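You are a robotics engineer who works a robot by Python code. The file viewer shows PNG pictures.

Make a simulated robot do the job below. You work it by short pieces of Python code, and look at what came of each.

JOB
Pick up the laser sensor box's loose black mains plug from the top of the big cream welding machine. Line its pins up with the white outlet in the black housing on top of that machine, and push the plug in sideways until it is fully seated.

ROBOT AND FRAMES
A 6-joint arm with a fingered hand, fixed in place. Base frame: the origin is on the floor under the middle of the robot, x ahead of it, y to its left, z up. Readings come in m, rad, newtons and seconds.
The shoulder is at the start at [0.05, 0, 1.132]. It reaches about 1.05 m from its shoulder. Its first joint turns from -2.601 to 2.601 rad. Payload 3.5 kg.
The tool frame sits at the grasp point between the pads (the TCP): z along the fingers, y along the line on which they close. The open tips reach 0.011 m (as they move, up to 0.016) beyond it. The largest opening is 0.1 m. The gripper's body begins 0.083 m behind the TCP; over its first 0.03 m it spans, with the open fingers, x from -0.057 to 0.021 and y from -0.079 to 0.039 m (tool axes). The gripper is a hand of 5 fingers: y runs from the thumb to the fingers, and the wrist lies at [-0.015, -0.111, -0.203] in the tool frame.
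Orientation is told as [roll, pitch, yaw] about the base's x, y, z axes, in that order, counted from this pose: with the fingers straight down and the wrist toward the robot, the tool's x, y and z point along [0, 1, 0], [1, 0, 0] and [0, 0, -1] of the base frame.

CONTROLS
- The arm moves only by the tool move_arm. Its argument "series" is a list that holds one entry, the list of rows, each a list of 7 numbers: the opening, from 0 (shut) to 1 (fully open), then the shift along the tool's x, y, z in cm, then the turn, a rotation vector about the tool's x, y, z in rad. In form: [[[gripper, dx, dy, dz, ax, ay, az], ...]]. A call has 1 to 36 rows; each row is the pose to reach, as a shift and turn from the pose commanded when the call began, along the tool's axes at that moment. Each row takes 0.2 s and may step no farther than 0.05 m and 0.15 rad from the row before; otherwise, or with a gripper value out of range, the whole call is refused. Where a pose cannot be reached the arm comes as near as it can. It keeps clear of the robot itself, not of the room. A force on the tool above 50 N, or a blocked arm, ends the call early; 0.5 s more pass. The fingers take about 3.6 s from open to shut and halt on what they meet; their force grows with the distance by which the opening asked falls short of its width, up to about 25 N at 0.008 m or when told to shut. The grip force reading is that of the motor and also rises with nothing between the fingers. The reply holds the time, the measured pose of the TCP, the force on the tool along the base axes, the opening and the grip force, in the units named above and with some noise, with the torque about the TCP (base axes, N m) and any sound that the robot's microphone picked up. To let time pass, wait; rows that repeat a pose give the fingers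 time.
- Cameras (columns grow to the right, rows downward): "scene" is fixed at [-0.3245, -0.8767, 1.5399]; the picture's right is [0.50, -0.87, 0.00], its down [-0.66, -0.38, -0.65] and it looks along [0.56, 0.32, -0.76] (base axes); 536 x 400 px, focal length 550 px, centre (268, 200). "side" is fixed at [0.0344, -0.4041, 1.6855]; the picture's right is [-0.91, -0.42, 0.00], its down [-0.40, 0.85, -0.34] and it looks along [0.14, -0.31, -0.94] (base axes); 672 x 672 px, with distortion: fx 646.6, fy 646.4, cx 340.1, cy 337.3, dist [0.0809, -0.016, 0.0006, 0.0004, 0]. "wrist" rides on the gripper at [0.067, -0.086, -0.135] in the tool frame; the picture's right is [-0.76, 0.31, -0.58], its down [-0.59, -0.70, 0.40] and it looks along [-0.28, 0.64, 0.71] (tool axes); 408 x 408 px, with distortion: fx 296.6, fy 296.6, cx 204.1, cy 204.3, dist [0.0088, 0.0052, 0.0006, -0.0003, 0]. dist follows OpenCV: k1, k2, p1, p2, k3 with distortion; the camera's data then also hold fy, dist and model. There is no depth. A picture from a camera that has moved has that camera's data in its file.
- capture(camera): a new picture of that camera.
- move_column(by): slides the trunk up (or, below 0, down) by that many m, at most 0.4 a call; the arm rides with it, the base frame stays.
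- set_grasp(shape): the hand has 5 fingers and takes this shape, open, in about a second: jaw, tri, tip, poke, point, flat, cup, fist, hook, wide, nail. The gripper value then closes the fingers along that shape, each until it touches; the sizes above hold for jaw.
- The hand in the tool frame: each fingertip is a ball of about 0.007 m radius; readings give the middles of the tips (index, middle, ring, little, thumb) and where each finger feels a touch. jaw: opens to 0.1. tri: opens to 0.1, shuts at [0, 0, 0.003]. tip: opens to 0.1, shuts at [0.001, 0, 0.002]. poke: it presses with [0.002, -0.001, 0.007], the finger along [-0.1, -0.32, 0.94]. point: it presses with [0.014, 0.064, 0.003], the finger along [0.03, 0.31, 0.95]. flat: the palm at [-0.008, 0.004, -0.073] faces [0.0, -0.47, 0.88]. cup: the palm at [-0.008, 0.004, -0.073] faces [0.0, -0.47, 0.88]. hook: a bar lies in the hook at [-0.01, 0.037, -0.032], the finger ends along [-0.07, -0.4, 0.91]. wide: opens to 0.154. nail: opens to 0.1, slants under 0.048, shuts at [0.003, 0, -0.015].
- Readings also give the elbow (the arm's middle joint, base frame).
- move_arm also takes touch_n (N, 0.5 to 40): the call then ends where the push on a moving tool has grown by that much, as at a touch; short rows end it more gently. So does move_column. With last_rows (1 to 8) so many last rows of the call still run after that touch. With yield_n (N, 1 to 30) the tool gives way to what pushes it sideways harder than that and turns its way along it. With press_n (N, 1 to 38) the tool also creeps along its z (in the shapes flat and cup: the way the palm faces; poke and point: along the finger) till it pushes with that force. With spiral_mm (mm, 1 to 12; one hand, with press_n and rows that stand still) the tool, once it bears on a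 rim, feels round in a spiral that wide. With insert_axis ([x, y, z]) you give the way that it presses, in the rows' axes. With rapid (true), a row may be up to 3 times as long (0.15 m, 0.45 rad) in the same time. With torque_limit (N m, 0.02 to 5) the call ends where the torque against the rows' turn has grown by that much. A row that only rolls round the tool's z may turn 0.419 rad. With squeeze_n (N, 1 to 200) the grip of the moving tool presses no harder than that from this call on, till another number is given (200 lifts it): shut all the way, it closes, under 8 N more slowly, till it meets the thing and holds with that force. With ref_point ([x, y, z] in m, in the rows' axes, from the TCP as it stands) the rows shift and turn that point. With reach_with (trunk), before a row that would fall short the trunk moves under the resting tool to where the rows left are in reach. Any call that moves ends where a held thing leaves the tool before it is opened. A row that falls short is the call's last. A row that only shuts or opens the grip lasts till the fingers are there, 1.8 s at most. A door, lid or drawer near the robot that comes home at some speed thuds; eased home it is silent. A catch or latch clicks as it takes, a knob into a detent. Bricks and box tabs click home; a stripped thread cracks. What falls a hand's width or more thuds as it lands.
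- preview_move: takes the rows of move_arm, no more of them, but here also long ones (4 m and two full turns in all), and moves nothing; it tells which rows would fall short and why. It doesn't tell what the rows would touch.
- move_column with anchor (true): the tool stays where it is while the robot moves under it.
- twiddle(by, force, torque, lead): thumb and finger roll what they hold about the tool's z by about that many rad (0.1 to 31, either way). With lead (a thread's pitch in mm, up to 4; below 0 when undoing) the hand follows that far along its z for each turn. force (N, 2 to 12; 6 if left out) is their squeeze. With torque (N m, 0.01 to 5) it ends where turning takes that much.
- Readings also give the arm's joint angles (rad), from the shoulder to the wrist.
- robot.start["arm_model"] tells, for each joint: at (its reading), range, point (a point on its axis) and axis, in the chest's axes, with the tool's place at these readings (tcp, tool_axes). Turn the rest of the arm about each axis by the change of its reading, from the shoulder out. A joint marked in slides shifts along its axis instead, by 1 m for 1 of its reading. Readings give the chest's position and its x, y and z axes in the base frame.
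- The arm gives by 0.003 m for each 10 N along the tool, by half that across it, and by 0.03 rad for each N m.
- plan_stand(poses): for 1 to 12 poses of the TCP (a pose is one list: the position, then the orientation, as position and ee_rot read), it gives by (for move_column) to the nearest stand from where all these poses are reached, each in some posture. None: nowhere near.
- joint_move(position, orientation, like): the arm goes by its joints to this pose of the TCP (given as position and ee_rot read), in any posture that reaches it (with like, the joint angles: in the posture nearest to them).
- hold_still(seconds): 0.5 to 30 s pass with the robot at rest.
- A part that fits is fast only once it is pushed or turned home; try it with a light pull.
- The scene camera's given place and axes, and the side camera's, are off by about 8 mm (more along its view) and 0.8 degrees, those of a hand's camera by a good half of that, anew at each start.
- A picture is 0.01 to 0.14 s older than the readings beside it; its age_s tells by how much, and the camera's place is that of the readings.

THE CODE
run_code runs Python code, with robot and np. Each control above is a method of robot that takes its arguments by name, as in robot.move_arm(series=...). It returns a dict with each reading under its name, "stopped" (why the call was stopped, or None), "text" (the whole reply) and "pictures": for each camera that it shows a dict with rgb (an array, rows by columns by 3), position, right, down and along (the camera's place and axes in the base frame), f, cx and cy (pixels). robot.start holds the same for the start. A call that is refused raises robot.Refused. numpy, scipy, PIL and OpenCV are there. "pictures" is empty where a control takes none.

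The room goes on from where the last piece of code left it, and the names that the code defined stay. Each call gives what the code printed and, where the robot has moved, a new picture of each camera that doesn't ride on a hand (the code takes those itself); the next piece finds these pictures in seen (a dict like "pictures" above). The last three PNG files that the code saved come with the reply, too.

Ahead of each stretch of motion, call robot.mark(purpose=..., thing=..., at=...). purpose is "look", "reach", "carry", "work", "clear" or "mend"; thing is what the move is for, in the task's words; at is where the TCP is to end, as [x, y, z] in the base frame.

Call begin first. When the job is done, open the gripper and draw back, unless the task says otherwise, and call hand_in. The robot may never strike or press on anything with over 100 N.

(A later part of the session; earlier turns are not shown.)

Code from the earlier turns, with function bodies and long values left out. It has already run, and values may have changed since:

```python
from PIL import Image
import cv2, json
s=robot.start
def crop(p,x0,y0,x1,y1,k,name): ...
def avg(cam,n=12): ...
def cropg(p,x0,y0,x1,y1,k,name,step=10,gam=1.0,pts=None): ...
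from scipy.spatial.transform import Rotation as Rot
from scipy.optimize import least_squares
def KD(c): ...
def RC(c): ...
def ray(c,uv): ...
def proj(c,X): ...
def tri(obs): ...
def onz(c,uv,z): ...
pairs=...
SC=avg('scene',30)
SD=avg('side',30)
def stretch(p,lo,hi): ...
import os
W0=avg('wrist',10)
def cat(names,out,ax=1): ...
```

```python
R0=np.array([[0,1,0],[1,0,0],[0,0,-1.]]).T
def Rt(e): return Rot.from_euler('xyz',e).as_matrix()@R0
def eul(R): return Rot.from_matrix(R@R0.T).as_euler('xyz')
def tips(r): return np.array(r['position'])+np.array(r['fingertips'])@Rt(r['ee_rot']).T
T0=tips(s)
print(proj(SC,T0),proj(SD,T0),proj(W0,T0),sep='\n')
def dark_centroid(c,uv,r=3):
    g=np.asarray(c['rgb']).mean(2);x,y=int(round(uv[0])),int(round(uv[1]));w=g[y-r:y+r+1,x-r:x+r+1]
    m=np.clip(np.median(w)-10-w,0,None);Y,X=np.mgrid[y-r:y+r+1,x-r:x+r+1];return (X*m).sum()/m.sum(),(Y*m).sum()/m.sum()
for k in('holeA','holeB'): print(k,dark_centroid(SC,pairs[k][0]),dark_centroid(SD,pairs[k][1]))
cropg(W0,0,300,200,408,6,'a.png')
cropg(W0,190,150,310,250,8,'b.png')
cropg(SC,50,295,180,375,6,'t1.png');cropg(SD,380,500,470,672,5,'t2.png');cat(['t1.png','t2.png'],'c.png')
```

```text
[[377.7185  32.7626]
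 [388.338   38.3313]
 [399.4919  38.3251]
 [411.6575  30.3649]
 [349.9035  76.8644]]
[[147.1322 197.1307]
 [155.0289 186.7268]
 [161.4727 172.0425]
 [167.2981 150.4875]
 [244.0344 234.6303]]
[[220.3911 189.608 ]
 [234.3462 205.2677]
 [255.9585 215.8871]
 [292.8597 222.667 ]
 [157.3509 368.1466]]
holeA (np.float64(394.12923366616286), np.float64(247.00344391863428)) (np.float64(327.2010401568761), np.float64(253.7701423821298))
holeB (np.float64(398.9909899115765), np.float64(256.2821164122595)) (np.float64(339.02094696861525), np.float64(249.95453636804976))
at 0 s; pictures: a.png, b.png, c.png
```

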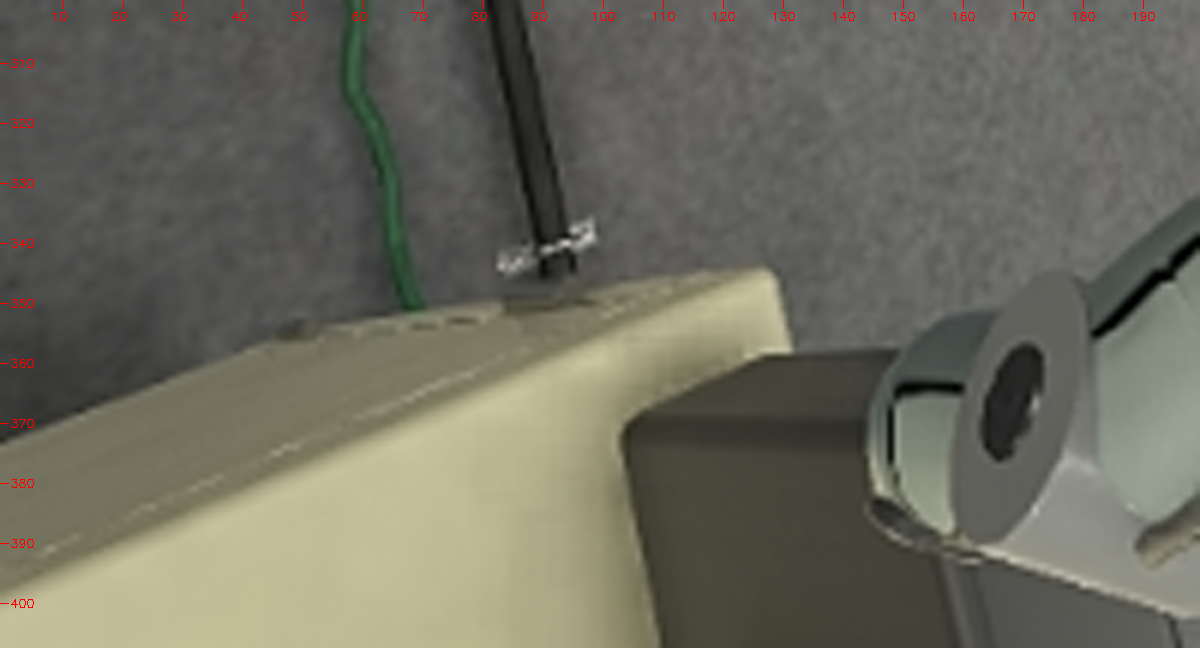

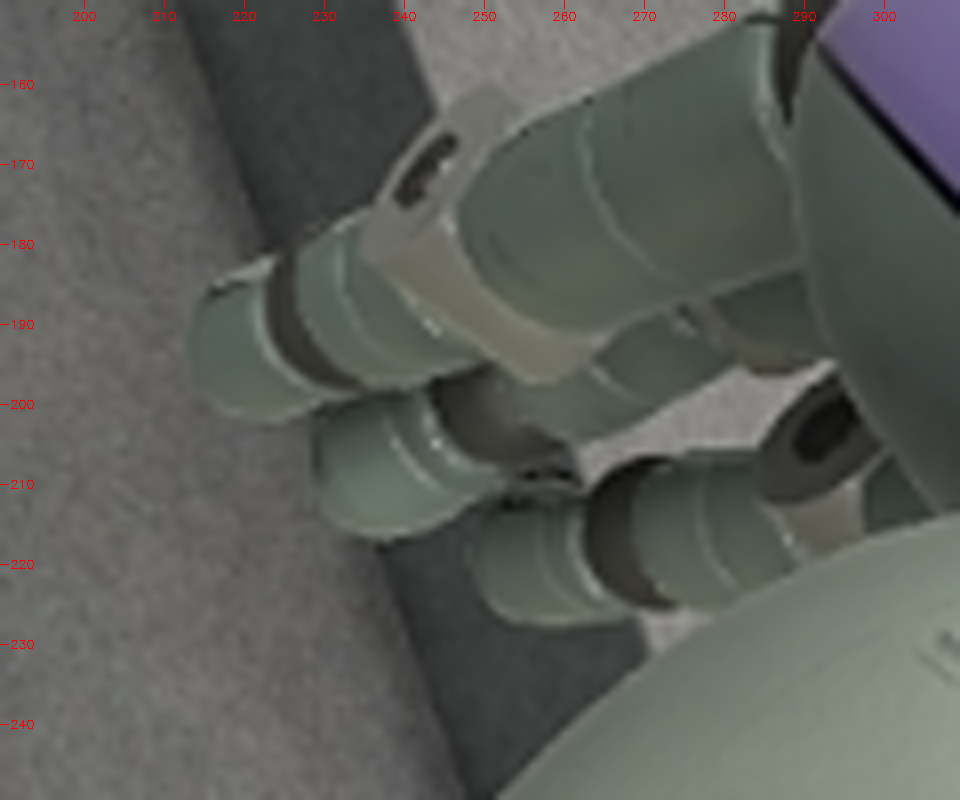

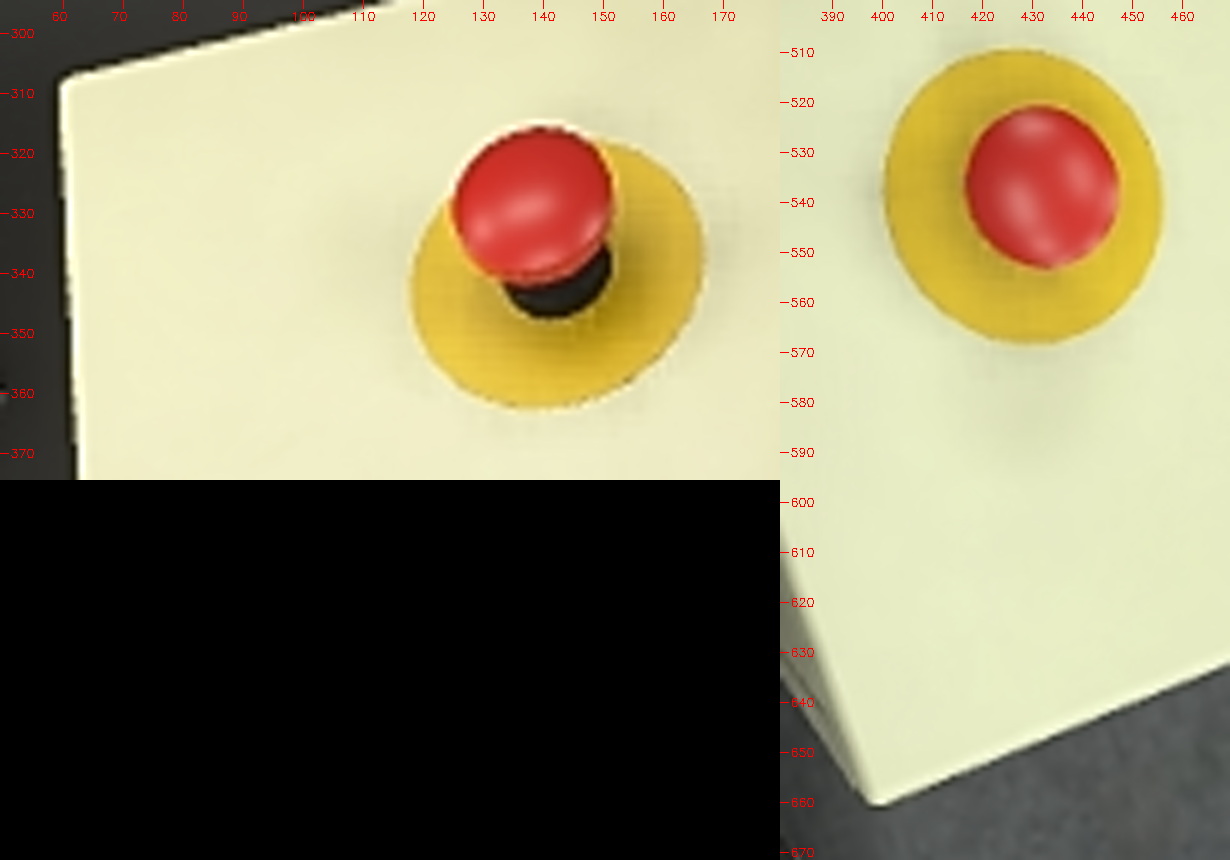

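```python
def corr(c,p):
    q=dict(c);R=RC(c);q['position']=np.array(c['position'])+R@p[:3];R2=R@Rot.from_rotvec(p[3:6]).as_matrix()
    q['right'],q['down'],q['along']=R2.T;return q
sig={'scene':np.array([.005,.005,.008,.009,.009,.009]),'side':np.array([.005,.005,.008,.009,.009,.009]),'wrist':np.array([.003,.003,.004,.005,.005,.005])}
cams=['scene','side','wrist']
known=[]  # (cam name, picture, X, uv, sd)
for i,uv in enumerate([(370,33.8),(380.9,38.7),(391.7,39.7),(403.6,31.3),(343,78.3)]): known.append(('scene',SC,T0[i],uv,1.0))
for i,uv in enumerate([(141.3,194.3),(150.5,183.3)]): known.append(('side',SD,T0[i],uv,1.3))
for i,uv in enumerate([(222.3,193),(237.6,207.8),(257.7,219)]): known.append(('wrist',W0,T0[i],uv,1.5))
L={'holeA':[('scene',SC,(394.13,247.0),.2),('side',SD,(327.2,253.77),.2)],
'holeB':[('scene',SC,(398.99,256.28),.2),('side',SD,(339.02,249.95),.2)],
'button':[('scene',SC,(138.3,328.7),.5),('side',SD,(431.9,537.0),.5)],
'yellow':[('scene',SC,(142.6,339.6),.5),('side',SD,(428.1,538.9),.5)],
'corner':[('scene',SC,(60,307.5),.8),('side',SD,(398.5,661),.8)],
'bolt1':[('scene',SC,(213,202.7),.5),('side',SD,(24.3,575.5),.5)],
'bolt2':[('scene',SC,(268.3,191.3),.6),('side',SD,(9.5,489.7),.6)],
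'cl1':[('scene',SC,(281,112.8),.7),('wrist',W0,(35.5,79.8),1)],
'cl2':[('scene',SC,(302.6,160),.7),('wrist',W0,(47.7,135),1)],
'cl3':[('scene',SC,(328,215.8),.7),('side',SD,(65.5,402.8),.7),('wrist',W0,(61,196),1)],
}
zc={'bolt1':(0.012,.005),'bolt2':(0.012,.005),'cl1':(.003,.003),'cl2':(.003,.003),'cl3':(.003,.003)}
def bundle(verbose=True):
    names=list(L);x0=np.concatenate([np.zeros(18)]+[tri([(o[1],o[2]) for o in L[n]])[0] for n in names])
    def f(x):
        cp={c:x[6*i:6*i+6] for i,c in enumerate(cams)};X={n:x[18+3*i:21+3*i] for i,n in enumerate(names)}
        r=[cp[c]/sig[c] for c in cams]
        for c,p,Y,uv,sd in known: r.append((proj(corr(p,cp[c]),Y)[0]-uv)/sd)
        for n in names:
            for c,p,uv,sd in L[n]: r.append((proj(corr(p,cp[c]),X[n])[0]-uv)/sd)
            if n in zc: r.append([(X[n][2]-zc[n][0])/zc[n][1]])
        r.append([(X['yellow'][2]-X['corner'][2]-0.003)/.002]);r.append((X['yellow'][:2]-X['button'][:2])/.0005)
        return np.concatenate(r)
    o=least_squares(f,x0,x_scale=0.01);x=o.x;sd=np.sqrt(np.diag(np.linalg.inv(o.jac.T@o.jac)))
    cp={c:x[6*i:6*i+6] for i,c in enumerate(cams)};X={n:x[18+3*i:21+3*i] for i,n in enumerate(names)}
    if verbose:
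        print('chi2',2*o.cost,len(o.fun)-len(x))
        for c in cams: print(c,cp[c])
        for i,n in enumerate(names): print(n,X[n],sd[18+3*i:21+3*i])
    return cp,X
cp,X=bundle()
sc=corr(SC,cp['scene']);sd_=corr(SD,cp['side'])
zt=X['yellow'][2]-0.001
for nm,c,a,b in [('front edge scene',sc,(60,307.5),(372,235.3)),('housing base side',sd_,(294,285.5),(379,258.5)),('edge side',sd_,(398.5,661),(671,553.5)),('housing base scene',sc,(372.6,243),(442,376.5))]:
    A=onz(c,a,zt);B=onz(c,b,zt);print(nm,A,B,np.degrees(np.arctan2(*(B-A)[1::-1])))
for uv in [(484.5,303),(591,524.5),(493,323)]: print(onz(sd_,uv,zt))
print('box top corner',tri([(sc,(374.5,392.5)),(sd_,(496.5,280))]))
print('housing top corner',tri([(sc,(472,327)),(sd_,(448,184))]),tri([(sc,(497,321)),(sd_,(438,163))]))
```

```text
chi2 16.268338416292643 40
scene [-0.0022  0.0011 -0.0017  0.0022  0.0145  0.0032]
side [ 0.0059 -0.0009  0.0061 -0.0033 -0.0032 -0.0021]
wrist [-0.0007 -0.0028 -0.0006 -0.0048 -0.0046 -0.0041]
holeA [ 0.2416 -0.8061  0.7998] [0.0019 0.0017 0.002 ]
holeB [ 0.2282 -0.8197  0.7995] [0.002  0.0017 0.0021]
button [-0.0636 -0.5014  0.7396] [0.0031 0.0029 0.0037]
yellow [-0.0635 -0.5013  0.7011] [0.0031 0.0029 0.0039]
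corner [-0.0854 -0.3409  0.699 ] [0.0035 0.0036 0.0042]
bolt1 [ 0.7095 -0.0867  0.0118] [0.0056 0.0048 0.0044]
bolt2 [ 0.8583 -0.235   0.0115] [0.0058 0.0045 0.0044]
cl1 [ 1.2808 -0.0609  0.0028] [0.008  0.0059 0.003 ]
cl2 [ 1.0735 -0.2691  0.003 ] [0.0066 0.005  0.003 ]
cl3 [ 0.8645 -0.4771  0.0039] [0.0051 0.0041 0.0029]
front edge scene [-0.0847 -0.3412  0.7001] [ 0.3233 -0.7501  0.7001] -45.06512171170895
housing base side [ 0.2899 -0.7749  0.7001] [ 0.1829 -0.8801  0.7001] -135.5080547914418
edge side [-0.0859 -0.3411  0.7001] [-0.3749 -0.6317  0.7001] -134.84684652880298
housing base scene [ 0.307  -0.758   0.7001] [ 0.1176 -0.9522  0.7001] -134.2706988718801
[-0.0059 -0.8793  0.7001]
[-0.2651 -0.6206  0.7001]
[-0.0308 -0.8524  0.7001]
box top corner (array([-0.0049, -0.8696,  0.8064]), [0.0005, 0.0005])
housing top corner (array([ 0.1157, -0.9511,  0.8676]), [0.0003, 0.0003]) (array([ 0.1425, -0.9787,  0.866 ]), [0.0002, 0.0002])
at 0 s; pictures: none, as the robot has not moved
```

```python
from scipy.spatial import ConvexHull
from scipy import ndimage as ndi
def edge_pts(c,center,rmax,n=90,lo=None):
    g=np.asarray(c['rgb']).astype(float).mean(2);out=[]
    for a in np.linspace(0,2*np.pi,n,endpoint=False):
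        t=np.arange(3,rmax,0.05);xs=center[0]+t*np.cos(a);ys=center[1]+t*np.sin(a)
        v=ndi.map_coordinates(g,[ys,xs],order=1);i=np.argmax(v>105)
        if i==0: continue
        bg=np.median(v[i+30:i+60]) if i+60<len(v) else 180
        th=(bg+42)/2;i=np.argmax(v>th);out.append((xs[i],ys[i]))
    return np.array(out)
e1=edge_pts(SC,(237,347),24);e2=edge_pts(SD,(434,425),26)
e1=e1[~((e1[:,1]<337.5)&(e1[:,0]>227.5)&(e1[:,0]<237.5))]
e2=e2[~((e2[:,0]<424.5)&(e2[:,1]>425.5)&(e2[:,1]<440))]
S8=np.array([[i,j,k] for i in(-1,1) for j in(-1,1) for k in(-1,1)],float)
def chbox(h,ch): return np.vstack([S8*(np.array(h)-ch*(1-np.eye(3)[i])) for i in range(3)])
def hull_d(uv,e):
    H=ConvexHull(uv).equations;return (e@H[:,:2].T+H[:,2]).max(1)
# plug frame: x = towards cord, y = pin line, z = back (opposite to the pins)
def Rp(a): return Rot.from_euler('ZYX',a).as_matrix()
def f(x):
    R=Rp(x[3:6]);V=x[:3]+chbox(x[6:9],x[9])@R.T;h=x[6:9];ch=x[9]
    r=[hull_d(proj(sc,V),e1)/.3,hull_d(proj(sd_,V)+x[10:12],e2)/.3,x[10:12]/.4]
    E=x[:3]+np.array([[-h[0]+ch/2,h[1]-ch,h[2]-ch/2],[-h[0]+ch/2,-h[1]+ch,h[2]-ch/2]])@R.T
    for c,ab,o in((sc,[(229.5,350.8),(245.8,346.8)],0),(sd_,[(446,430),(438.8,412.3)],x[10:12])):
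        u=proj(c,E)+o;t=u[1]-u[0];t/=np.linalg.norm(t);r.append((np.array(ab)-u)@np.array([-t[1],t[0]])/.15)
    return np.concatenate(r)
o=least_squares(f,[-0.006,-0.65,0.727,np.pi/4,0.4,0,.018,.018,.011,.003,0,0],x_scale=[.001]*3+[.05]*3+[.001]*4+[1,1],loss='soft_l1')
xp=o.x;print(xp,np.degrees(xp[3:6]),o.cost);print(np.sqrt(np.diag(np.linalg.inv(o.jac.T@o.jac))))
RP=Rp(xp[3:6]);
for uv in [(233.5,366),(244.6,363.2)]:
    Q=onz(sc,uv,zt+0.002);print(Q,(Q-xp[:3])@RP)
Q=tri([(sc,(232.7,332.7)),(sd_,(414,434.2))]);print('sleeve end',Q,(Q[0]-xp[:3])@RP)
V=xp[:3]+chbox(xp[6:9],xp[9])@RP.T
pins=xp[:3]+np.array([[0,y,-xp[8]-l] for y in(-.0095,.0095) for l in (0,0.019)])@RP.T
cropg(SD,405,400,460,450,12,'t1.png',gam=.7,pts=proj(sd_,np.vstack([V,pins])));cropg(SC,212,322,267,372,12,'t2.png',gam=.7,pts=proj(sc,np.vstack([V,pins])));cat(['t1.png','t2.png'],'a.png')
```

```text
[-0.0089 -0.6504  0.7265  0.7787  0.4931 -0.0032  0.0193  0.0172  0.0113  0.0032 -0.0948 -0.3945] [44.6159 28.2529 -0.1824] 87.62613831455005
[0.0004 0.0003 0.001  0.0064 0.0115 0.0136 0.0002 0.0001 0.0002 0.0002 0.3989 0.2037]
[-0.0295 -0.656   0.7021] [-0.0048  0.0106 -0.0303]
[-0.0168 -0.669   0.7021] [-0.0049 -0.0076 -0.0304]
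sleeve end (array([ 0.0138, -0.6282,  0.7145]), [0.0004, 0.0004]) [ 0.0337 -0.0001  0.0045]
at 0 s; pictures: a.png
```

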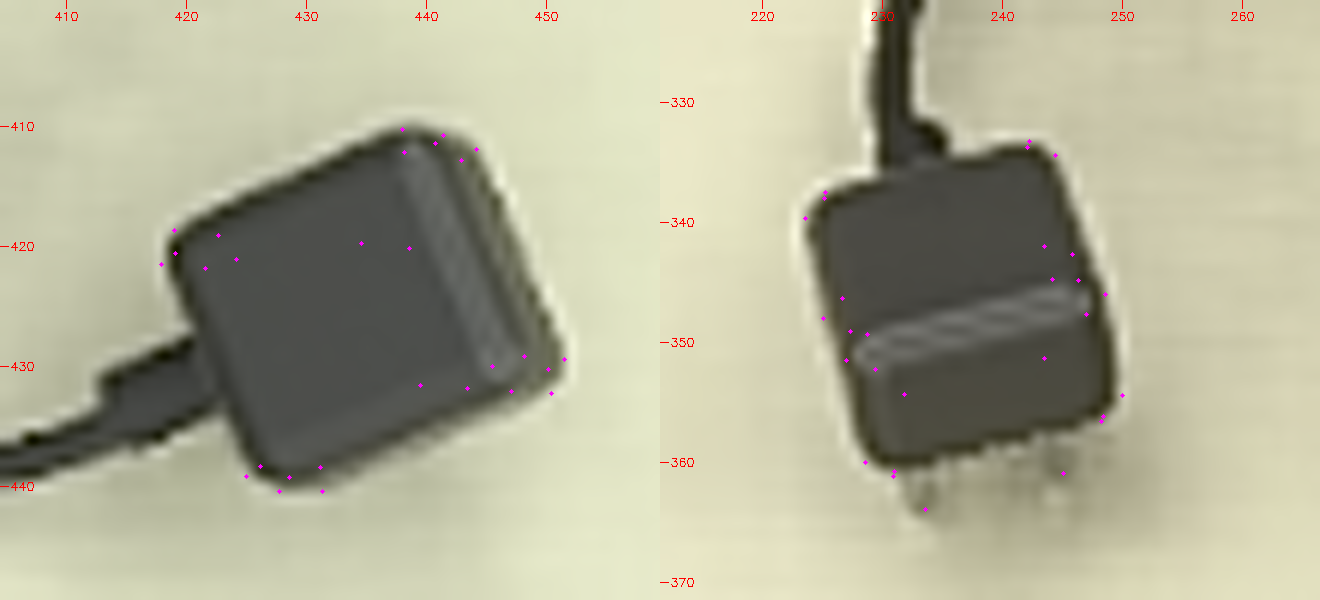

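```python
AM=s['arm_model'];q0=np.array(AM['at']);rng=np.array(AM['range'])
def fk(q,chest=np.array(s['chest position']),full=False):
    R=np.eye(3);t=np.zeros(3);pts=[]
    for i in range(7):
        a=np.array(AM['axis'][i]);p=np.array(AM['point'][i]);dq=q[i]-q0[i]
        if np.linalg.norm(a)>0.5:
            a=a/np.linalg.norm(a)
            if AM['slides'][i]: t=t+R@a*dq
            else:
                Ri=Rot.from_rotvec(a*dq).as_matrix();t=t+R@(p-Ri@p);R=R@Ri
        pts.append(chest+R@p+t)
    out=(chest+R@np.array(AM['tcp'])+t,R@np.array(AM['tool_axes']).T)
    return out+(np.array(pts),) if full else out
def ik(p,R,qi,chest=np.array(s['chest position'])):
    def f(q):
        a,B=fk(q,chest);return np.concatenate([a-p,0.3*Rot.from_matrix(B@R.T).as_rotvec(),1e-4*(q-qi)])
    return least_squares(f,qi).x
U=np.array([1,1,0])/2**.5;Dv=np.array([1,-1,0])/2**.5;EZ=np.array([0,0,1.])
def G(t): # tool axes in the plug frame
    return np.array([[-np.cos(t),0,-np.sin(t)],[0,1,0],[np.sin(t),0,-np.cos(t)]]).T
RF=np.array([-EZ,-U,-Dv]).T
t=np.radians(24)
Rg=RP@G(t);Rf=RF@G(t);print(np.degrees(eul(Rg)),np.degrees(eul(Rf)),np.linalg.det(Rf))
OUT=(X['holeA']+X['holeB'])/2
def seg(p0,Ra,p1,Rb,n):
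    rv=Rot.from_matrix(Rb@Ra.T).as_rotvec();return [(p0+(p1-p0)*k/n,Rot.from_rotvec(rv*k/n).as_matrix()@Ra) for k in range(1,n+1)]
ps=np.array(s['position']);Rs=Rt(s['ee_rot']);pg=xp[:3]+[0,0,0.008]
path=seg(ps,Rs,pg+[0,0,.08],Rg,12)+seg(pg+[0,0,.08],Rg,pg,Rg,2)+seg(pg,Rg,pg+[0,0,.06],Rg,1)+seg(pg+[0,0,.06],Rg,OUT-.07*Dv,Rf,10)+seg(OUT-.07*Dv,Rf,OUT-.015*Dv,Rf,2)
q=q0.copy()
for p,R in path:
    q=ik(p,R,q);print(p,q,'wrist',fk(q,full=True)[2][5],'LIM' if ((q<rng[:,0]-1e-3)|(q>rng[:,1]+1e-3)).any() else '')
```

```text
[  4.2531   0.1607 134.7023] [  66.    0. -135.] 0.9999999999999999
[ 0.3008 -0.6656  1.0536] [ 1.3664  1.7426 -0.      0.2489  0.6473 -1.7087 -1.4579] wrist [ 0.1961 -0.7029  1.2571] 
[ 0.2727 -0.6642  1.0318] [ 1.3948  1.711  -0.      0.2604  0.6375 -1.8202 -1.6561] wrist [ 0.1787 -0.7215  1.236 ] 
[ 0.2445 -0.6629  1.0101] [ 1.4167  1.6804 -0.      0.2714  0.5982 -1.9242 -1.8573] wrist [ 0.165  -0.7377  1.2147] 
[ 0.2164 -0.6615  0.9884] [ 1.4331  1.6507 -0.      0.2807  0.53   -2.0159 -2.0667] wrist [ 0.1544 -0.7508  1.1933] LIM
[ 0.1882 -0.6601  0.9666] [ 1.4452  1.6218 -0.      0.2874  0.434  -2.0901 -2.2879] wrist [ 0.1463 -0.7601  1.1717] LIM
[ 0.1601 -0.6587  0.9449] [ 1.4543  1.5933 -0.      0.291   0.3131 -2.1418 -2.5218] wrist [ 0.1399 -0.7654  1.1499] LIM
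[ 0.1319 -0.6573  0.9232] [ 1.4615  1.5648 -0.      0.2911  0.1734 -2.1665 -2.7653] wrist [ 0.1344 -0.7662  1.1279] LIM
[ 0.1037 -0.656   0.9015] [ 1.4682  1.536  -0.      0.2874  0.0246 -2.1612 -3.0112] wrist [ 0.1289 -0.7627  1.1058] LIM
[ 0.0756 -0.6546  0.8797] [ 1.4754  1.5063 -0.      0.28   -0.1222 -2.1248 -3.2503] wrist [ 0.1225 -0.7547  1.0836] LIM
[ 0.0474 -0.6532  0.858 ] [ 1.4847  1.4754 -0.      0.269  -0.2578 -2.0589 -3.475 ] wrist [ 0.1144 -0.7427  1.0612] LIM
[ 0.0193 -0.6518  0.8363] [ 1.4972  1.4428 -0.      0.2551 -0.3766 -1.9663 -3.6816] wrist [ 0.1039 -0.727   1.0387] LIM
[-0.0089 -0.6504  0.8145] [ 1.5144  1.4082 -0.      0.2388 -0.477  -1.8504 -3.8701] wrist [ 0.0902 -0.7081  1.0161] LIM
[-0.0089 -0.6504  0.7745] [ 1.5144  1.3538 -0.      0.2463 -0.4705 -1.8021 -3.8444] wrist [ 0.0902 -0.7081  0.9761] LIM
[-0.0089 -0.6504  0.7345] [ 1.5144  1.3007 -0.      0.2559 -0.4655 -1.7546 -3.8199] wrist [ 0.0902 -0.7081  0.9361] LIM
[-0.0089 -0.6504  0.7945] [ 1.5144  1.3809 -0.      0.2423 -0.4736 -1.8261 -3.8571] wrist [ 0.0902 -0.7081  0.9961] LIM
[ 0.0105 -0.6617  0.795 ] [ 1.4758  1.3811 -0.      0.2164 -0.5078 -1.6757 -3.8887] wrist [ 0.1152 -0.6807  1.0012] LIM
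[ 0.03   -0.673   0.7956] [ 1.4423  1.3745 -0.      0.1912 -0.5426 -1.5165 -3.915 ] wrist [ 0.1346 -0.6528  1.0015] LIM
[ 0.0494 -0.6843  0.7961] [ 1.4149  1.3605 -0.      0.1675 -0.5795 -1.3482 -3.9362] wrist [ 0.1486 -0.6254  0.9973] LIM
[ 0.0688 -0.6956  0.7966] [ 1.3944  1.3391 -0.      0.1464 -0.6207 -1.1703 -3.9519] wrist [ 0.1573 -0.6001  0.9885] LIM
[ 0.0883 -0.7069  0.7971] [ 1.3816  1.3105 -0.      0.1291 -0.6693 -0.983  -3.9604] wrist [ 0.161  -0.578   0.9756] LIM
[ 0.1077 -0.7182  0.7976] [ 1.3769  1.2761 -0.      0.1167 -0.7305 -0.7875 -3.9579] wrist [ 0.1603 -0.5602  0.959 ] LIM
[ 0.1271 -0.7295  0.7981] [ 1.3804  1.2377 -0.      0.1104 -0.8157 -0.586  -3.9342] wrist [ 0.1559 -0.5478  0.9393] LIM
[ 0.1465 -0.7408  0.7986] [ 1.3913  1.198  -0.      0.1109 -0.9581 -0.3829 -3.8568] wrist [ 0.1485 -0.5415  0.9171] LIM
[ 0.166  -0.7521  0.7991] [ 1.4082  1.1601 -0.      0.1189 -1.3203 -0.1912 -3.5636] wrist [ 0.1391 -0.5418  0.8933] LIM
[ 0.1854 -0.7634  0.7996] [ 1.4289  1.1269 -0.      0.1344 -2.7704 -0.12   -2.1861] wrist [ 0.1287 -0.5493  0.8685] 
[ 0.2048 -0.7828  0.7996] [ 1.4003  1.1419 -0.      0.1546 -2.5085 -0.1193 -2.4377] wrist [ 0.1481 -0.5688  0.8685] 
[ 0.2243 -0.8023  0.7996] [ 1.3738  1.1563  0.      0.1753 -2.2738 -0.1253 -2.6633] wrist [ 0.1676 -0.5882  0.8685]
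at 0 s; pictures: none, as the robot has not moved
```

```python
def G(t): return np.array([[np.cos(t),0,np.sin(t)],[0,-1,0],[np.sin(t),0,-np.cos(t)]]).T
t=np.radians(14)
RP=Rp([np.pi/4,xp[4],0])
Rg=RP@G(t);Rf=RF@G(t);print(np.degrees(eul(Rg)),np.degrees(eul(Rf)),np.linalg.det(Rf))
pg=xp[:3]+RP@[-0.002,0,0.010];pre=pg-0.06*Rg[:,2]
path=seg(ps,Rs,pre,Rg,6)+seg(pre,Rg,pg,Rg,1)+seg(pg,Rg,pg+[0,0,.05],Rg,1)+seg(pg+[0,0,.05],Rg,OUT-.07*Dv,Rf,10)+seg(OUT-.07*Dv,Rf,OUT-.02*Dv,Rf,2)
q=q0.copy()
def ud(p): p=np.array(p);return np.stack([p@U,p@Dv,p@EZ],-1)
for p,R in path:
    q=ik(p,R,q);print(ud(p),q,'wrist',ud(fk(q,full=True)[2][5]),'cam',ud(p+R@[.067,-.086,-.135]),'LIM' if ((q<rng[:,0]-1e-3)|(q>rng[:,1]+1e-3)).any() else '')
cmd=[ps.copy(),Rs.copy()]
def rows(path,g):
    p0,Ra=cmd;g=np.broadcast_to(g,len(path))
    return [[[float(gi)]+[float(v) for v in 100*(p-p0)@Ra]+[float(v) for v in Rot.from_matrix(Ra.T@R).as_rotvec()] for (p,R),gi in zip(path,g)]]
print(robot.preview_move(series=rows(path,0.6))['text'])
# cord in 3D
cs=[(231,330),(232,321),(238,312),(247,308.5),(258,314),(277,323),(286,336),(298,349),(316,360),(330,378),(343,399)]
cd=np.array([(414,434.5),(407,437.5),(400,439),(391,437),(385,432),(382,423),(386,414),(396,401),(405,385),(418,374),(430,361),(440,345),(455,333),(468,324),(480,322),(493,323.5)])
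cdd=np.vstack([np.linspace(cd[i],cd[i+1],20) for i in range(len(cd)-1)])
for a in cs:
    r=[tri([(sc,a),(sd_,b)]) for b in cdd];r=[x for x in r if .68<x[0][2]<.79];b=min(r,key=lambda x:x[1][0]);print(a,ud(b[0]),b[1][0])
```

```text
[-14.2529   0.     -45.    ] [-76.   0.  45.] 0.9999999999999999
[-0.2739  0.6625  1.0285] [ 1.3959  1.7212  0.      0.1933  0.5909 -1.4878 -1.2586] wrist [-0.3458  0.5808  1.2333] cam [-0.2681  0.5517  1.1619] 
[-0.3088  0.6207  0.9817] [ 1.464   1.6577  0.      0.1547  0.5623 -1.3715 -1.2636] wrist [-0.3611  0.5276  1.1875] cam [-0.2833  0.5098  1.1127] 
[-0.3437  0.579   0.9349] [ 1.5348  1.5847  0.      0.1232  0.5422 -1.246  -1.2724] wrist [-0.3751  0.477   1.1408] cam [-0.2987  0.4706  1.0627] 
[-0.3786  0.5372  0.8881] [ 1.6076  1.5029  0.      0.0999  0.5321 -1.1122 -1.2855] wrist [-0.3882  0.4292  1.0931] cam [-0.3148  0.4338  1.012 ] 
[-0.4136  0.4954  0.8413] [ 1.6817  1.4146  0.      0.0855  0.5341 -0.9719 -1.3041] wrist [-0.4007  0.3843  1.0444] cam [-0.3319  0.3996  0.9607] 
[-0.4485  0.4536  0.7944] [ 1.7562  1.323   0.      0.0807  0.5508 -0.8285 -1.3296] wrist [-0.413   0.3424  0.9948] cam [-0.3503  0.3676  0.9088] 
[-0.4632  0.4536  0.7363] [ 1.7712  1.2322  0.      0.1093  0.6071 -0.7603 -1.416 ] wrist [-0.4278  0.3424  0.9367] cam [-0.3651  0.3676  0.8506] 
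[-0.4632  0.4536  0.7863] [ 1.7712  1.3144  0.      0.0946  0.5625 -0.8289 -1.3524] wrist [-0.4278  0.3424  0.9867] cam [-0.3651  0.3676  0.9006] 
[-0.4578  0.4754  0.7876] [ 1.7659  1.2928 -0.      0.0943  0.7312 -0.8009 -1.6165] wrist [-0.4232  0.3429  0.9748] cam [-0.3644  0.367   0.8857] 
[-0.4523  0.4971  0.789 ] [ 1.7622  1.271  -0.      0.0988  0.9029 -0.8066 -1.8876] wrist [-0.4226  0.345   0.9615] cam [-0.368   0.3687  0.8696] 
[-0.4469  0.5188  0.7903] [ 1.7591  1.2502 -0.      0.108   1.0589 -0.8448 -2.1471] wrist [-0.4259  0.3493  0.9471] cam [-0.3758  0.3734  0.8529] 
[-0.4414  0.5405  0.7916] [ 1.7556  1.232  -0.      0.122   1.1863 -0.9099 -2.3822] wrist [-0.4329  0.3564  0.9323] cam [-0.3873  0.3818  0.8362] 
[-0.436   0.5623  0.7929] [ 1.7506  1.2172  0.      0.1404  1.2811 -0.9938 -2.5892] wrist [-0.4429  0.3668  0.9176] cam [-0.4018  0.3943  0.8201] 
[-0.4305  0.584   0.7943] [ 1.7433  1.2066  0.      0.1627  1.3459 -1.0892 -2.7707] wrist [-0.4557  0.381   0.9035] cam [-0.4187  0.4112  0.8051] 
[-0.4251  0.6057  0.7956] [ 1.7331  1.2005  0.      0.1883  1.3853 -1.1903 -2.9322] wrist [-0.4704  0.3991  0.8906] cam [-0.4373  0.4327  0.7919] 
[-0.4196  0.6274  0.7969] [ 1.7199  1.1989  0.      0.2168  1.4039 -1.2929 -3.0789] wrist [-0.4866  0.4212  0.8793] cam [-0.4567  0.4587  0.781 ] LIM
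[-0.4142  0.6492  0.7983] [ 1.7035  1.2015  0.      0.2473  1.4056 -1.3939 -3.2156] wrist [-0.5033  0.4475  0.87  ] cam [-0.4761  0.4891  0.7726] LIM
[-0.4087  0.6709  0.7996] [ 1.684   1.2081  0.      0.2793  1.3927 -1.4914 -3.3463] wrist [-0.52    0.4776  0.8632] cam [-0.4947  0.5237  0.7673] LIM
[-0.4087  0.6959  0.7996] [ 1.657   1.2154  0.      0.2941  1.4011 -1.4678 -3.3347] wrist [-0.52    0.5026  0.8632] cam [-0.4947  0.5487  0.7673] LIM
[-0.4087  0.7209  0.7996] [ 1.6312  1.2226  0.      0.3095  1.4088 -1.4451 -3.3236] wrist [-0.52    0.5276  0.8632] cam [-0.4947  0.5737  0.7673] LIM
would fall short: row 16, 17, 18, 19, 20 (row 16: joint 6 at its end (1 is at the shoulder); short by 0.005 m and 0.07 rad; another posture of the arm reaches the last pose; with reach_with the robot looks for a place from which the rows are in reach)
fingertips at the last pose, as now bent (base frame): [[0.258, -0.759, 0.795], [0.265, -0.763, 0.81], [0.265, -0.763, 0.827], [0.251, -0.754, 0.847], [0.181, -0.842, 0.8]]
(231, 330) [-0.432   0.4523  0.7206] 0.0
(232, 321) [-0.408   0.459   0.7043] 0.0001
(238, 312) [-0.3957  0.4726  0.7069] 0.0
(247, 308.5) [-0.3976  0.4879  0.7147] 0.0001
(258, 314) [-0.4164  0.5022  0.7217] 0.0
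(277, 323) [-0.4494  0.525   0.7389] 0.0
(286, 336) [-0.4691  0.5345  0.7262] 0.0001
(298, 349) [-0.4939  0.5471  0.7224] 0.0001
(316, 360) [-0.522   0.567   0.7296] 0.0001
(330, 378) [-0.5539  0.5787  0.7263] 0.0
(343, 399) [-0.5836  0.5907  0.708 ] 0.0
at 0 s; pictures: scene, side
```

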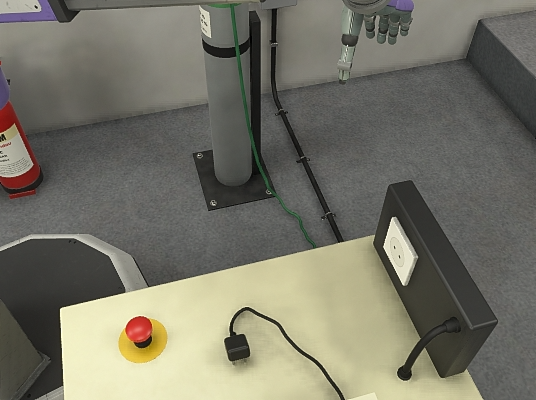

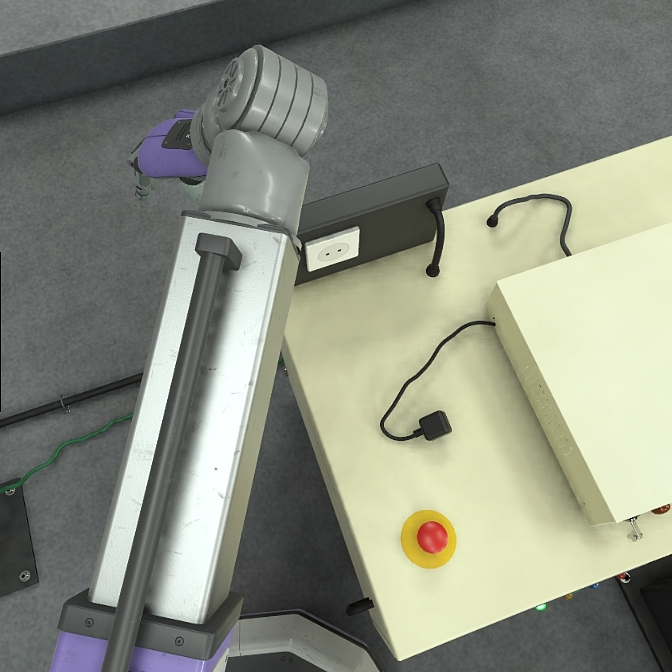

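```python
for td in (14,18,22,28):
  for dz in (-.25,-.28,-.31,-.34):
    ch=np.array(s['chest position'])+[0,0,dz];Rf=RF@G(np.radians(td))
    o=[ik(OUT-k*Dv,Rf,np.array([1.63,1.5,0,.28,1.4,-1.45,-3.]),ch) for k in(.075,.02)]
    print(td,dz,o[0],o[1][6].round(3),ud(fk(o[1],ch,True)[2][5]))
```

```text
14 -0.25 [ 1.6895  1.5434 -0.      0.2273  1.3766 -1.5595 -3.0175] -3.005 [-0.52    0.5276  0.8632]
14 -0.28 [ 1.6895  1.5859  0.      0.2272  1.3763 -1.5677 -2.9759] -2.965 [-0.52    0.5276  0.8632]
14 -0.31 [ 1.6895  1.6282  0.      0.2283  1.3763 -1.5759 -2.9343] -2.926 [-0.52    0.5276  0.8632]
14 -0.34 [ 1.6895  1.6704 -0.      0.2307  1.3767 -1.584  -2.8929] -2.886 [-0.52    0.5276  0.8632]
18 -0.25 [ 1.6841  1.5623  0.      0.2301  1.3214 -1.567  -2.9554] -2.941 [-0.52    0.5325  0.8765]
18 -0.28 [ 1.6841  1.6046 -0.      0.2305  1.3215 -1.5774 -2.9145] -2.902 [-0.52    0.5325  0.8765]
18 -0.31 [ 1.6841  1.6467 -0.      0.2322  1.322  -1.5878 -2.8737] -2.863 [-0.52    0.5325  0.8765]
18 -0.34 [ 1.6841  1.6885 -0.      0.2351  1.3229 -1.5981 -2.8331] -2.824 [-0.52    0.5325  0.8765]
22 -0.25 [ 1.6777  1.5805  0.      0.2338  1.267  -1.5778 -2.8943] -2.878 [-0.52    0.5383  0.8895]
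22 -0.28 [ 1.6777  1.6225  0.      0.2347  1.2676 -1.5903 -2.8542] -2.839 [-0.52    0.5383  0.8895]
22 -0.31 [ 1.6777  1.6643 -0.      0.2369  1.2686 -1.6028 -2.8143] -2.801 [-0.52    0.5383  0.8895]
22 -0.34 [ 1.6777  1.7058 -0.      0.2404  1.2701 -1.6151 -2.7746] -2.764 [-0.52    0.5383  0.8895]
28 -0.25 [ 1.6665  1.6062 -0.      0.2408  1.1872 -1.6    -2.8046] -2.785 [-0.52    0.5487  0.9081]
28 -0.28 [ 1.6665  1.6477 -0.      0.2425  1.1886 -1.6155 -2.7661] -2.749 [-0.52    0.5487  0.9081]
28 -0.31 [ 1.6665  1.689   0.      0.2455  1.1906 -1.6308 -2.7278] -2.712 [-0.52    0.5487  0.9081]
28 -0.34 [ 1.6665  1.7298  0.      0.2496  1.1932 -1.6459 -2.6897] -2.676 [-0.52    0.5487  0.9081]
at 0 s; pictures: none, as the robot has not moved
```

```python
t=np.radians(19);Rg=RP@G(t);Rf=RF@G(t)
pg=xp[:3]+RP@[-0.002,0,0.010];pre=pg-0.055*Rg[:,2]
def sm(n): k=np.arange(1,n+1)/n;return 3*k**2-2*k**3
def sseg(p1,Rb,n):
    p0,Ra=cmd;rv=Rot.from_matrix(Rb@Ra.T).as_rotvec();return [(p0+(p1-p0)*k,Rot.from_rotvec(rv*k).as_matrix()@Ra) for k in sm(n)]
def go(path,g,**kw):
    r=robot.move_arm(series=rows(path,g),**kw)
    if r['stopped'] is None: cmd[:]=[path[-1][0].copy(),path[-1][1].copy()]
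    else: cmd[:]=[np.array(r['position']),Rt(r['ee_rot'])]
    print(r['text']);print('stopped',r['stopped'],'err',np.array(r['position'])-path[-1][0],Rot.from_matrix(Rt(r['ee_rot'])@path[-1][1].T).as_rotvec());return r
robot.mark(purpose='reach',thing='black mains plug',at=[float(v) for v in pg])
r=robot.set_grasp(shape='tri');print(r['text'])
r1=go(sseg(pre+[0,0,.29],Rg,13),0.6)
W1=avg('wrist',10);cropg(W1,0,0,408,408,2.5,'a.png',step=20)
```

```text
clock: 0.9
position: [0.329, -0.6667, 1.0754]
ee_rot: [0.002, -0.001, 0.001]
contact_force: [0.1, -1.0, -1.0]
torque: [0.02, -0.02, 0.0]
gripper_width: 0.0998
finger_force: 0.2
shape: tri
fingertips: [[0.0094, 0.0554, -0.0001], [-0.0095, 0.0581, 0.004], [-0.024, -0.0152, -0.0344], [-0.0351, -0.0143, -0.0427], [0.0, -0.0582, 0.0039]]
joint angles: [1.33, 1.777, 0.0, 0.237, 0.625, -1.593, -1.255]
elbow: [0.1929, -0.5875, 1.2601]
trunk travel left (down, up): [-0.627, 0.083]
chest position: [0.0002, -0.0009, 1.1316]
chest axes: [[1.0, 0.0, 0.0002], [0.0, 1.0, 0.001], [-0.0002, -0.001, 1.0]]
clock: 4.8
position: [-0.0018, -0.641, 1.0821]
ee_rot: [-0.162, 0.0, -0.788]
contact_force: [0.1, 0.3, -0.2]
torque: [-0.01, 0.04, 0.01]
gripper_width: 0.0592
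finger_force: 0.1
shape: tri
fingertips: [[0.0093, 0.0372, 0.0038], [-0.0092, 0.0377, 0.0036], [-0.0254, -0.0174, -0.0412], [-0.0331, -0.0163, -0.0496], [0.0, -0.0378, 0.0028]]
joint angles: [1.778, 1.838, 0.0, 0.101, 0.457, -1.354, -1.035]
elbow: [-0.0489, -0.4522, 1.2589]
joints allow a turn about the tool's z of: [2.793, -0.349]
trunk travel left (down, up): [-0.627, 0.083]
chest position: [-0.0003, -0.0009, 1.1324]
chest axes: [[1.0, 0.0, 0.0009], [0.0, 1.0, 0.0007], [-0.0009, -0.0007, 1.0]]
stopped None err [-0.0013  0.0011  0.0015] [-0.0004  0.0004 -0.0026]
at 5 s; pictures: scene, side, a.png
```

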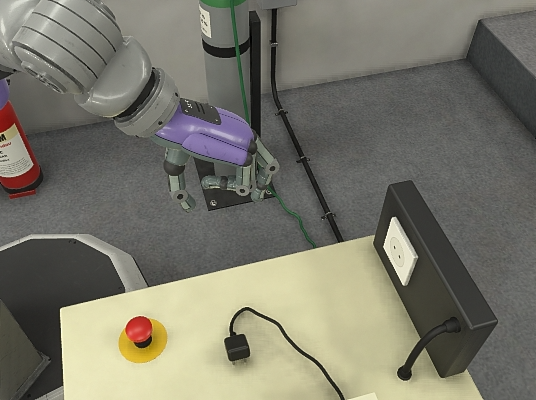

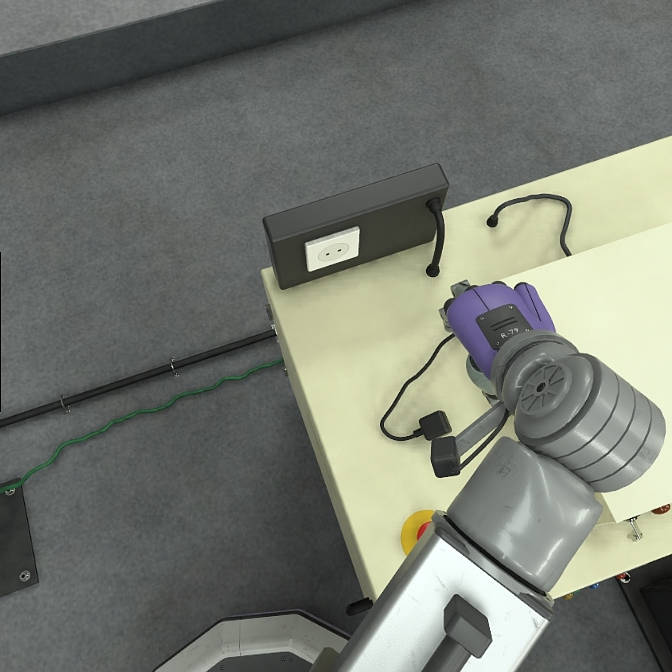

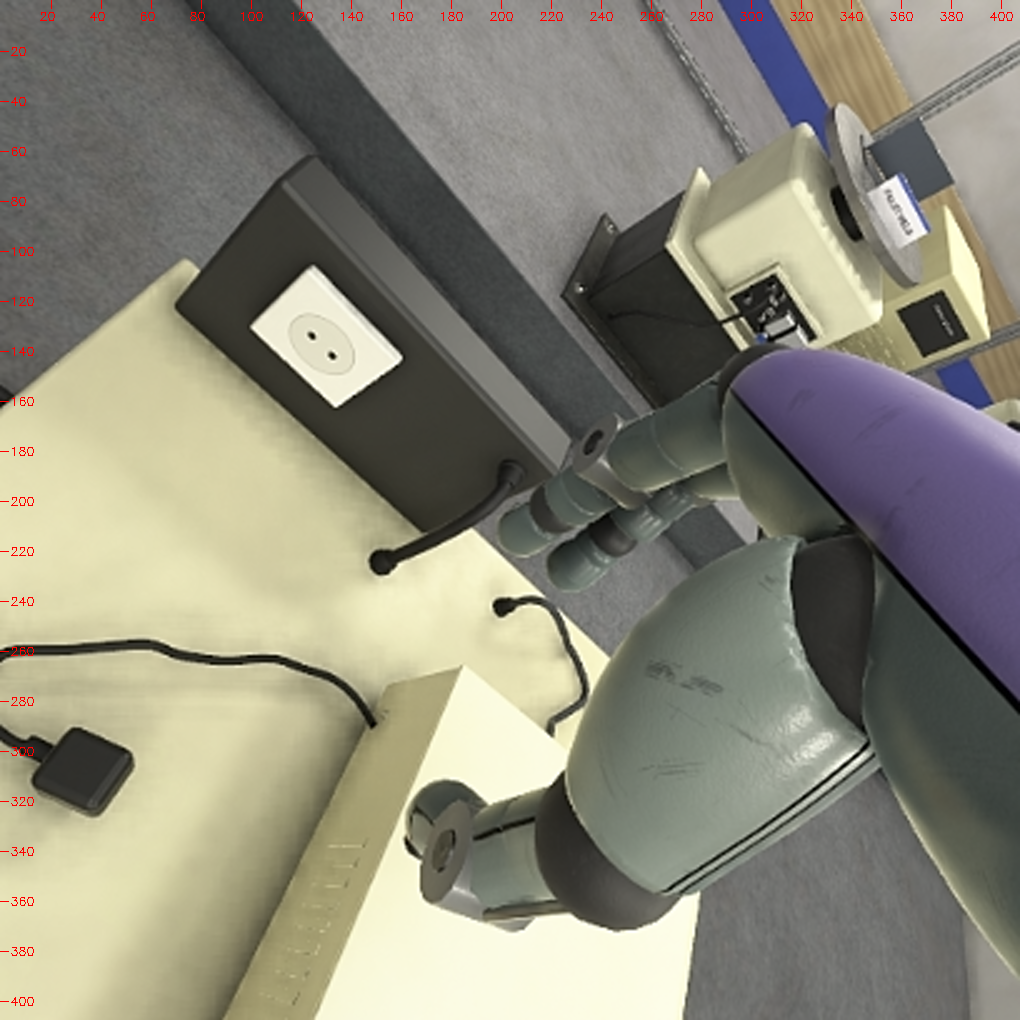

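```python
SC1=avg('scene',10);SD1=avg('side',10);T1=tips(r1)
w1=corr(W1,cp['wrist'])
print(proj(w1,[X['holeA'],X['holeB']]),dark_centroid(W1,(124,134),4),dark_centroid(W1,(132,142),4))
print(proj(w1,T1),proj(sc,T1))
V=xp[:3]+chbox(xp[6:9],xp[9])@RP.T
cropg(W1,0,275,70,340,10,'t1.png',gam=.7,pts=proj(w1,V));cropg(SC1,165,150,290,225,7,'t2.png',pts=proj(sc,T1));cat(['t1.png','t2.png'],'a.png')
cropg(W1,140,170,280,380,5,'b.png',pts=proj(w1,T1))
ws=[robot.capture(camera='wrist')['pictures']['wrist'] for i in range(6)]
print(np.array([np.r_[w['position'],w['along']] for w in ws]))
```

```text
[[124.3194 133.651 ]
 [132.4482 141.6658]] (np.float64(124.27990093021917), np.float64(133.84416669066613)) (np.float64(132.3863773357444), np.float64(141.80924982190803))
[[210.1961 210.6308]
 [231.2835 226.1671]
 [289.1102 303.7985]
 [315.7878 307.3504]
 [179.9004 329.4925]] [[252.283  185.5464]
 [256.864  195.326 ]
 [206.4234 182.2509]
 [208.048  180.0634]
 [188.1091 203.4057]]
[[ 0.     -0.5186  1.2027  0.1721 -0.7329 -0.6582]
 [ 0.     -0.5186  1.2027  0.1721 -0.7329 -0.6582]
 [ 0.     -0.5186  1.2027  0.1721 -0.7329 -0.6582]
 [ 0.     -0.5186  1.2027  0.1721 -0.7329 -0.6582]
 [ 0.     -0.5186  1.2027  0.1721 -0.7329 -0.6582]
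 [ 0.     -0.5186  1.2027  0.1721 -0.7329 -0.6582]]
at 5 s; pictures: a.png, b.png
```

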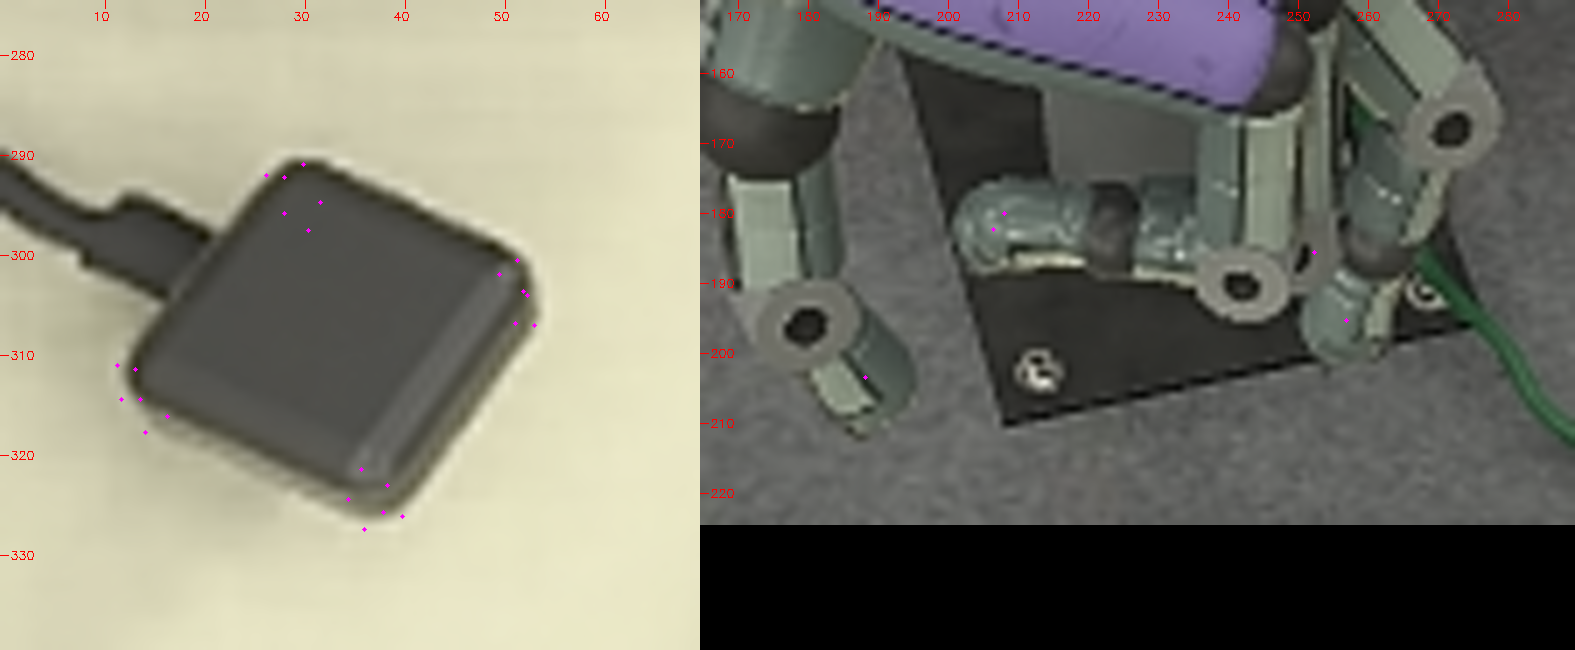

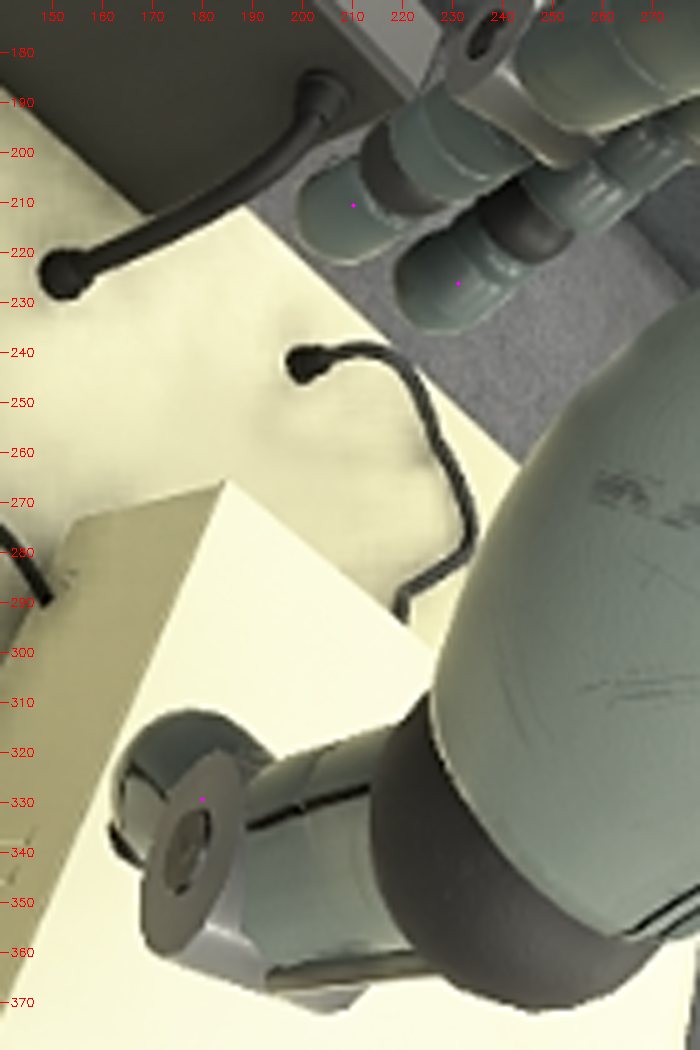

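```python
r2=robot.move_column(by=-0.29);print(r2['text']);cmd[0]=cmd[0]+[0,0,-.29]
W2=avg('wrist',10);SC2=avg('scene',10);SD2=avg('side',10);T2=tips(r2);w2=corr(W2,cp['wrist'])
cropg(W2,0,0,408,408,2.5,'a.png',step=20,pts=proj(w2,np.vstack([V,T2,X['holeA'],X['holeB']])))
print(np.array(r2['position'])-cmd[0])
```

```text
clock: 8.7
position: [0.0003, -0.6412, 0.7929]
ee_rot: [-0.162, 0.0, -0.788]
contact_force: [-0.5, 0.4, -0.4]
torque: [0.01, 0.04, -0.02]
gripper_width: 0.0592
finger_force: 0.1
shape: tri
fingertips: [[0.0093, 0.0372, 0.0038], [-0.0092, 0.0377, 0.0036], [-0.0254, -0.0174, -0.0412], [-0.0331, -0.0163, -0.0496], [0.0, -0.0378, 0.0028]]
joint angles: [1.777, 1.838, 0.0, 0.101, 0.457, -1.354, -1.033]
elbow: [-0.0457, -0.4578, 0.9689]
trunk travel left (down, up): [-0.337, 0.373]
chest position: [-0.0013, -0.0003, 0.8432]
chest axes: [[1.0, 0.0, 0.0008], [0.0, 1.0, 0.0007], [-0.0008, -0.0007, 1.0]]
[0.0008 0.0009 0.0023]
at 9 s; pictures: scene, side, a.png
```

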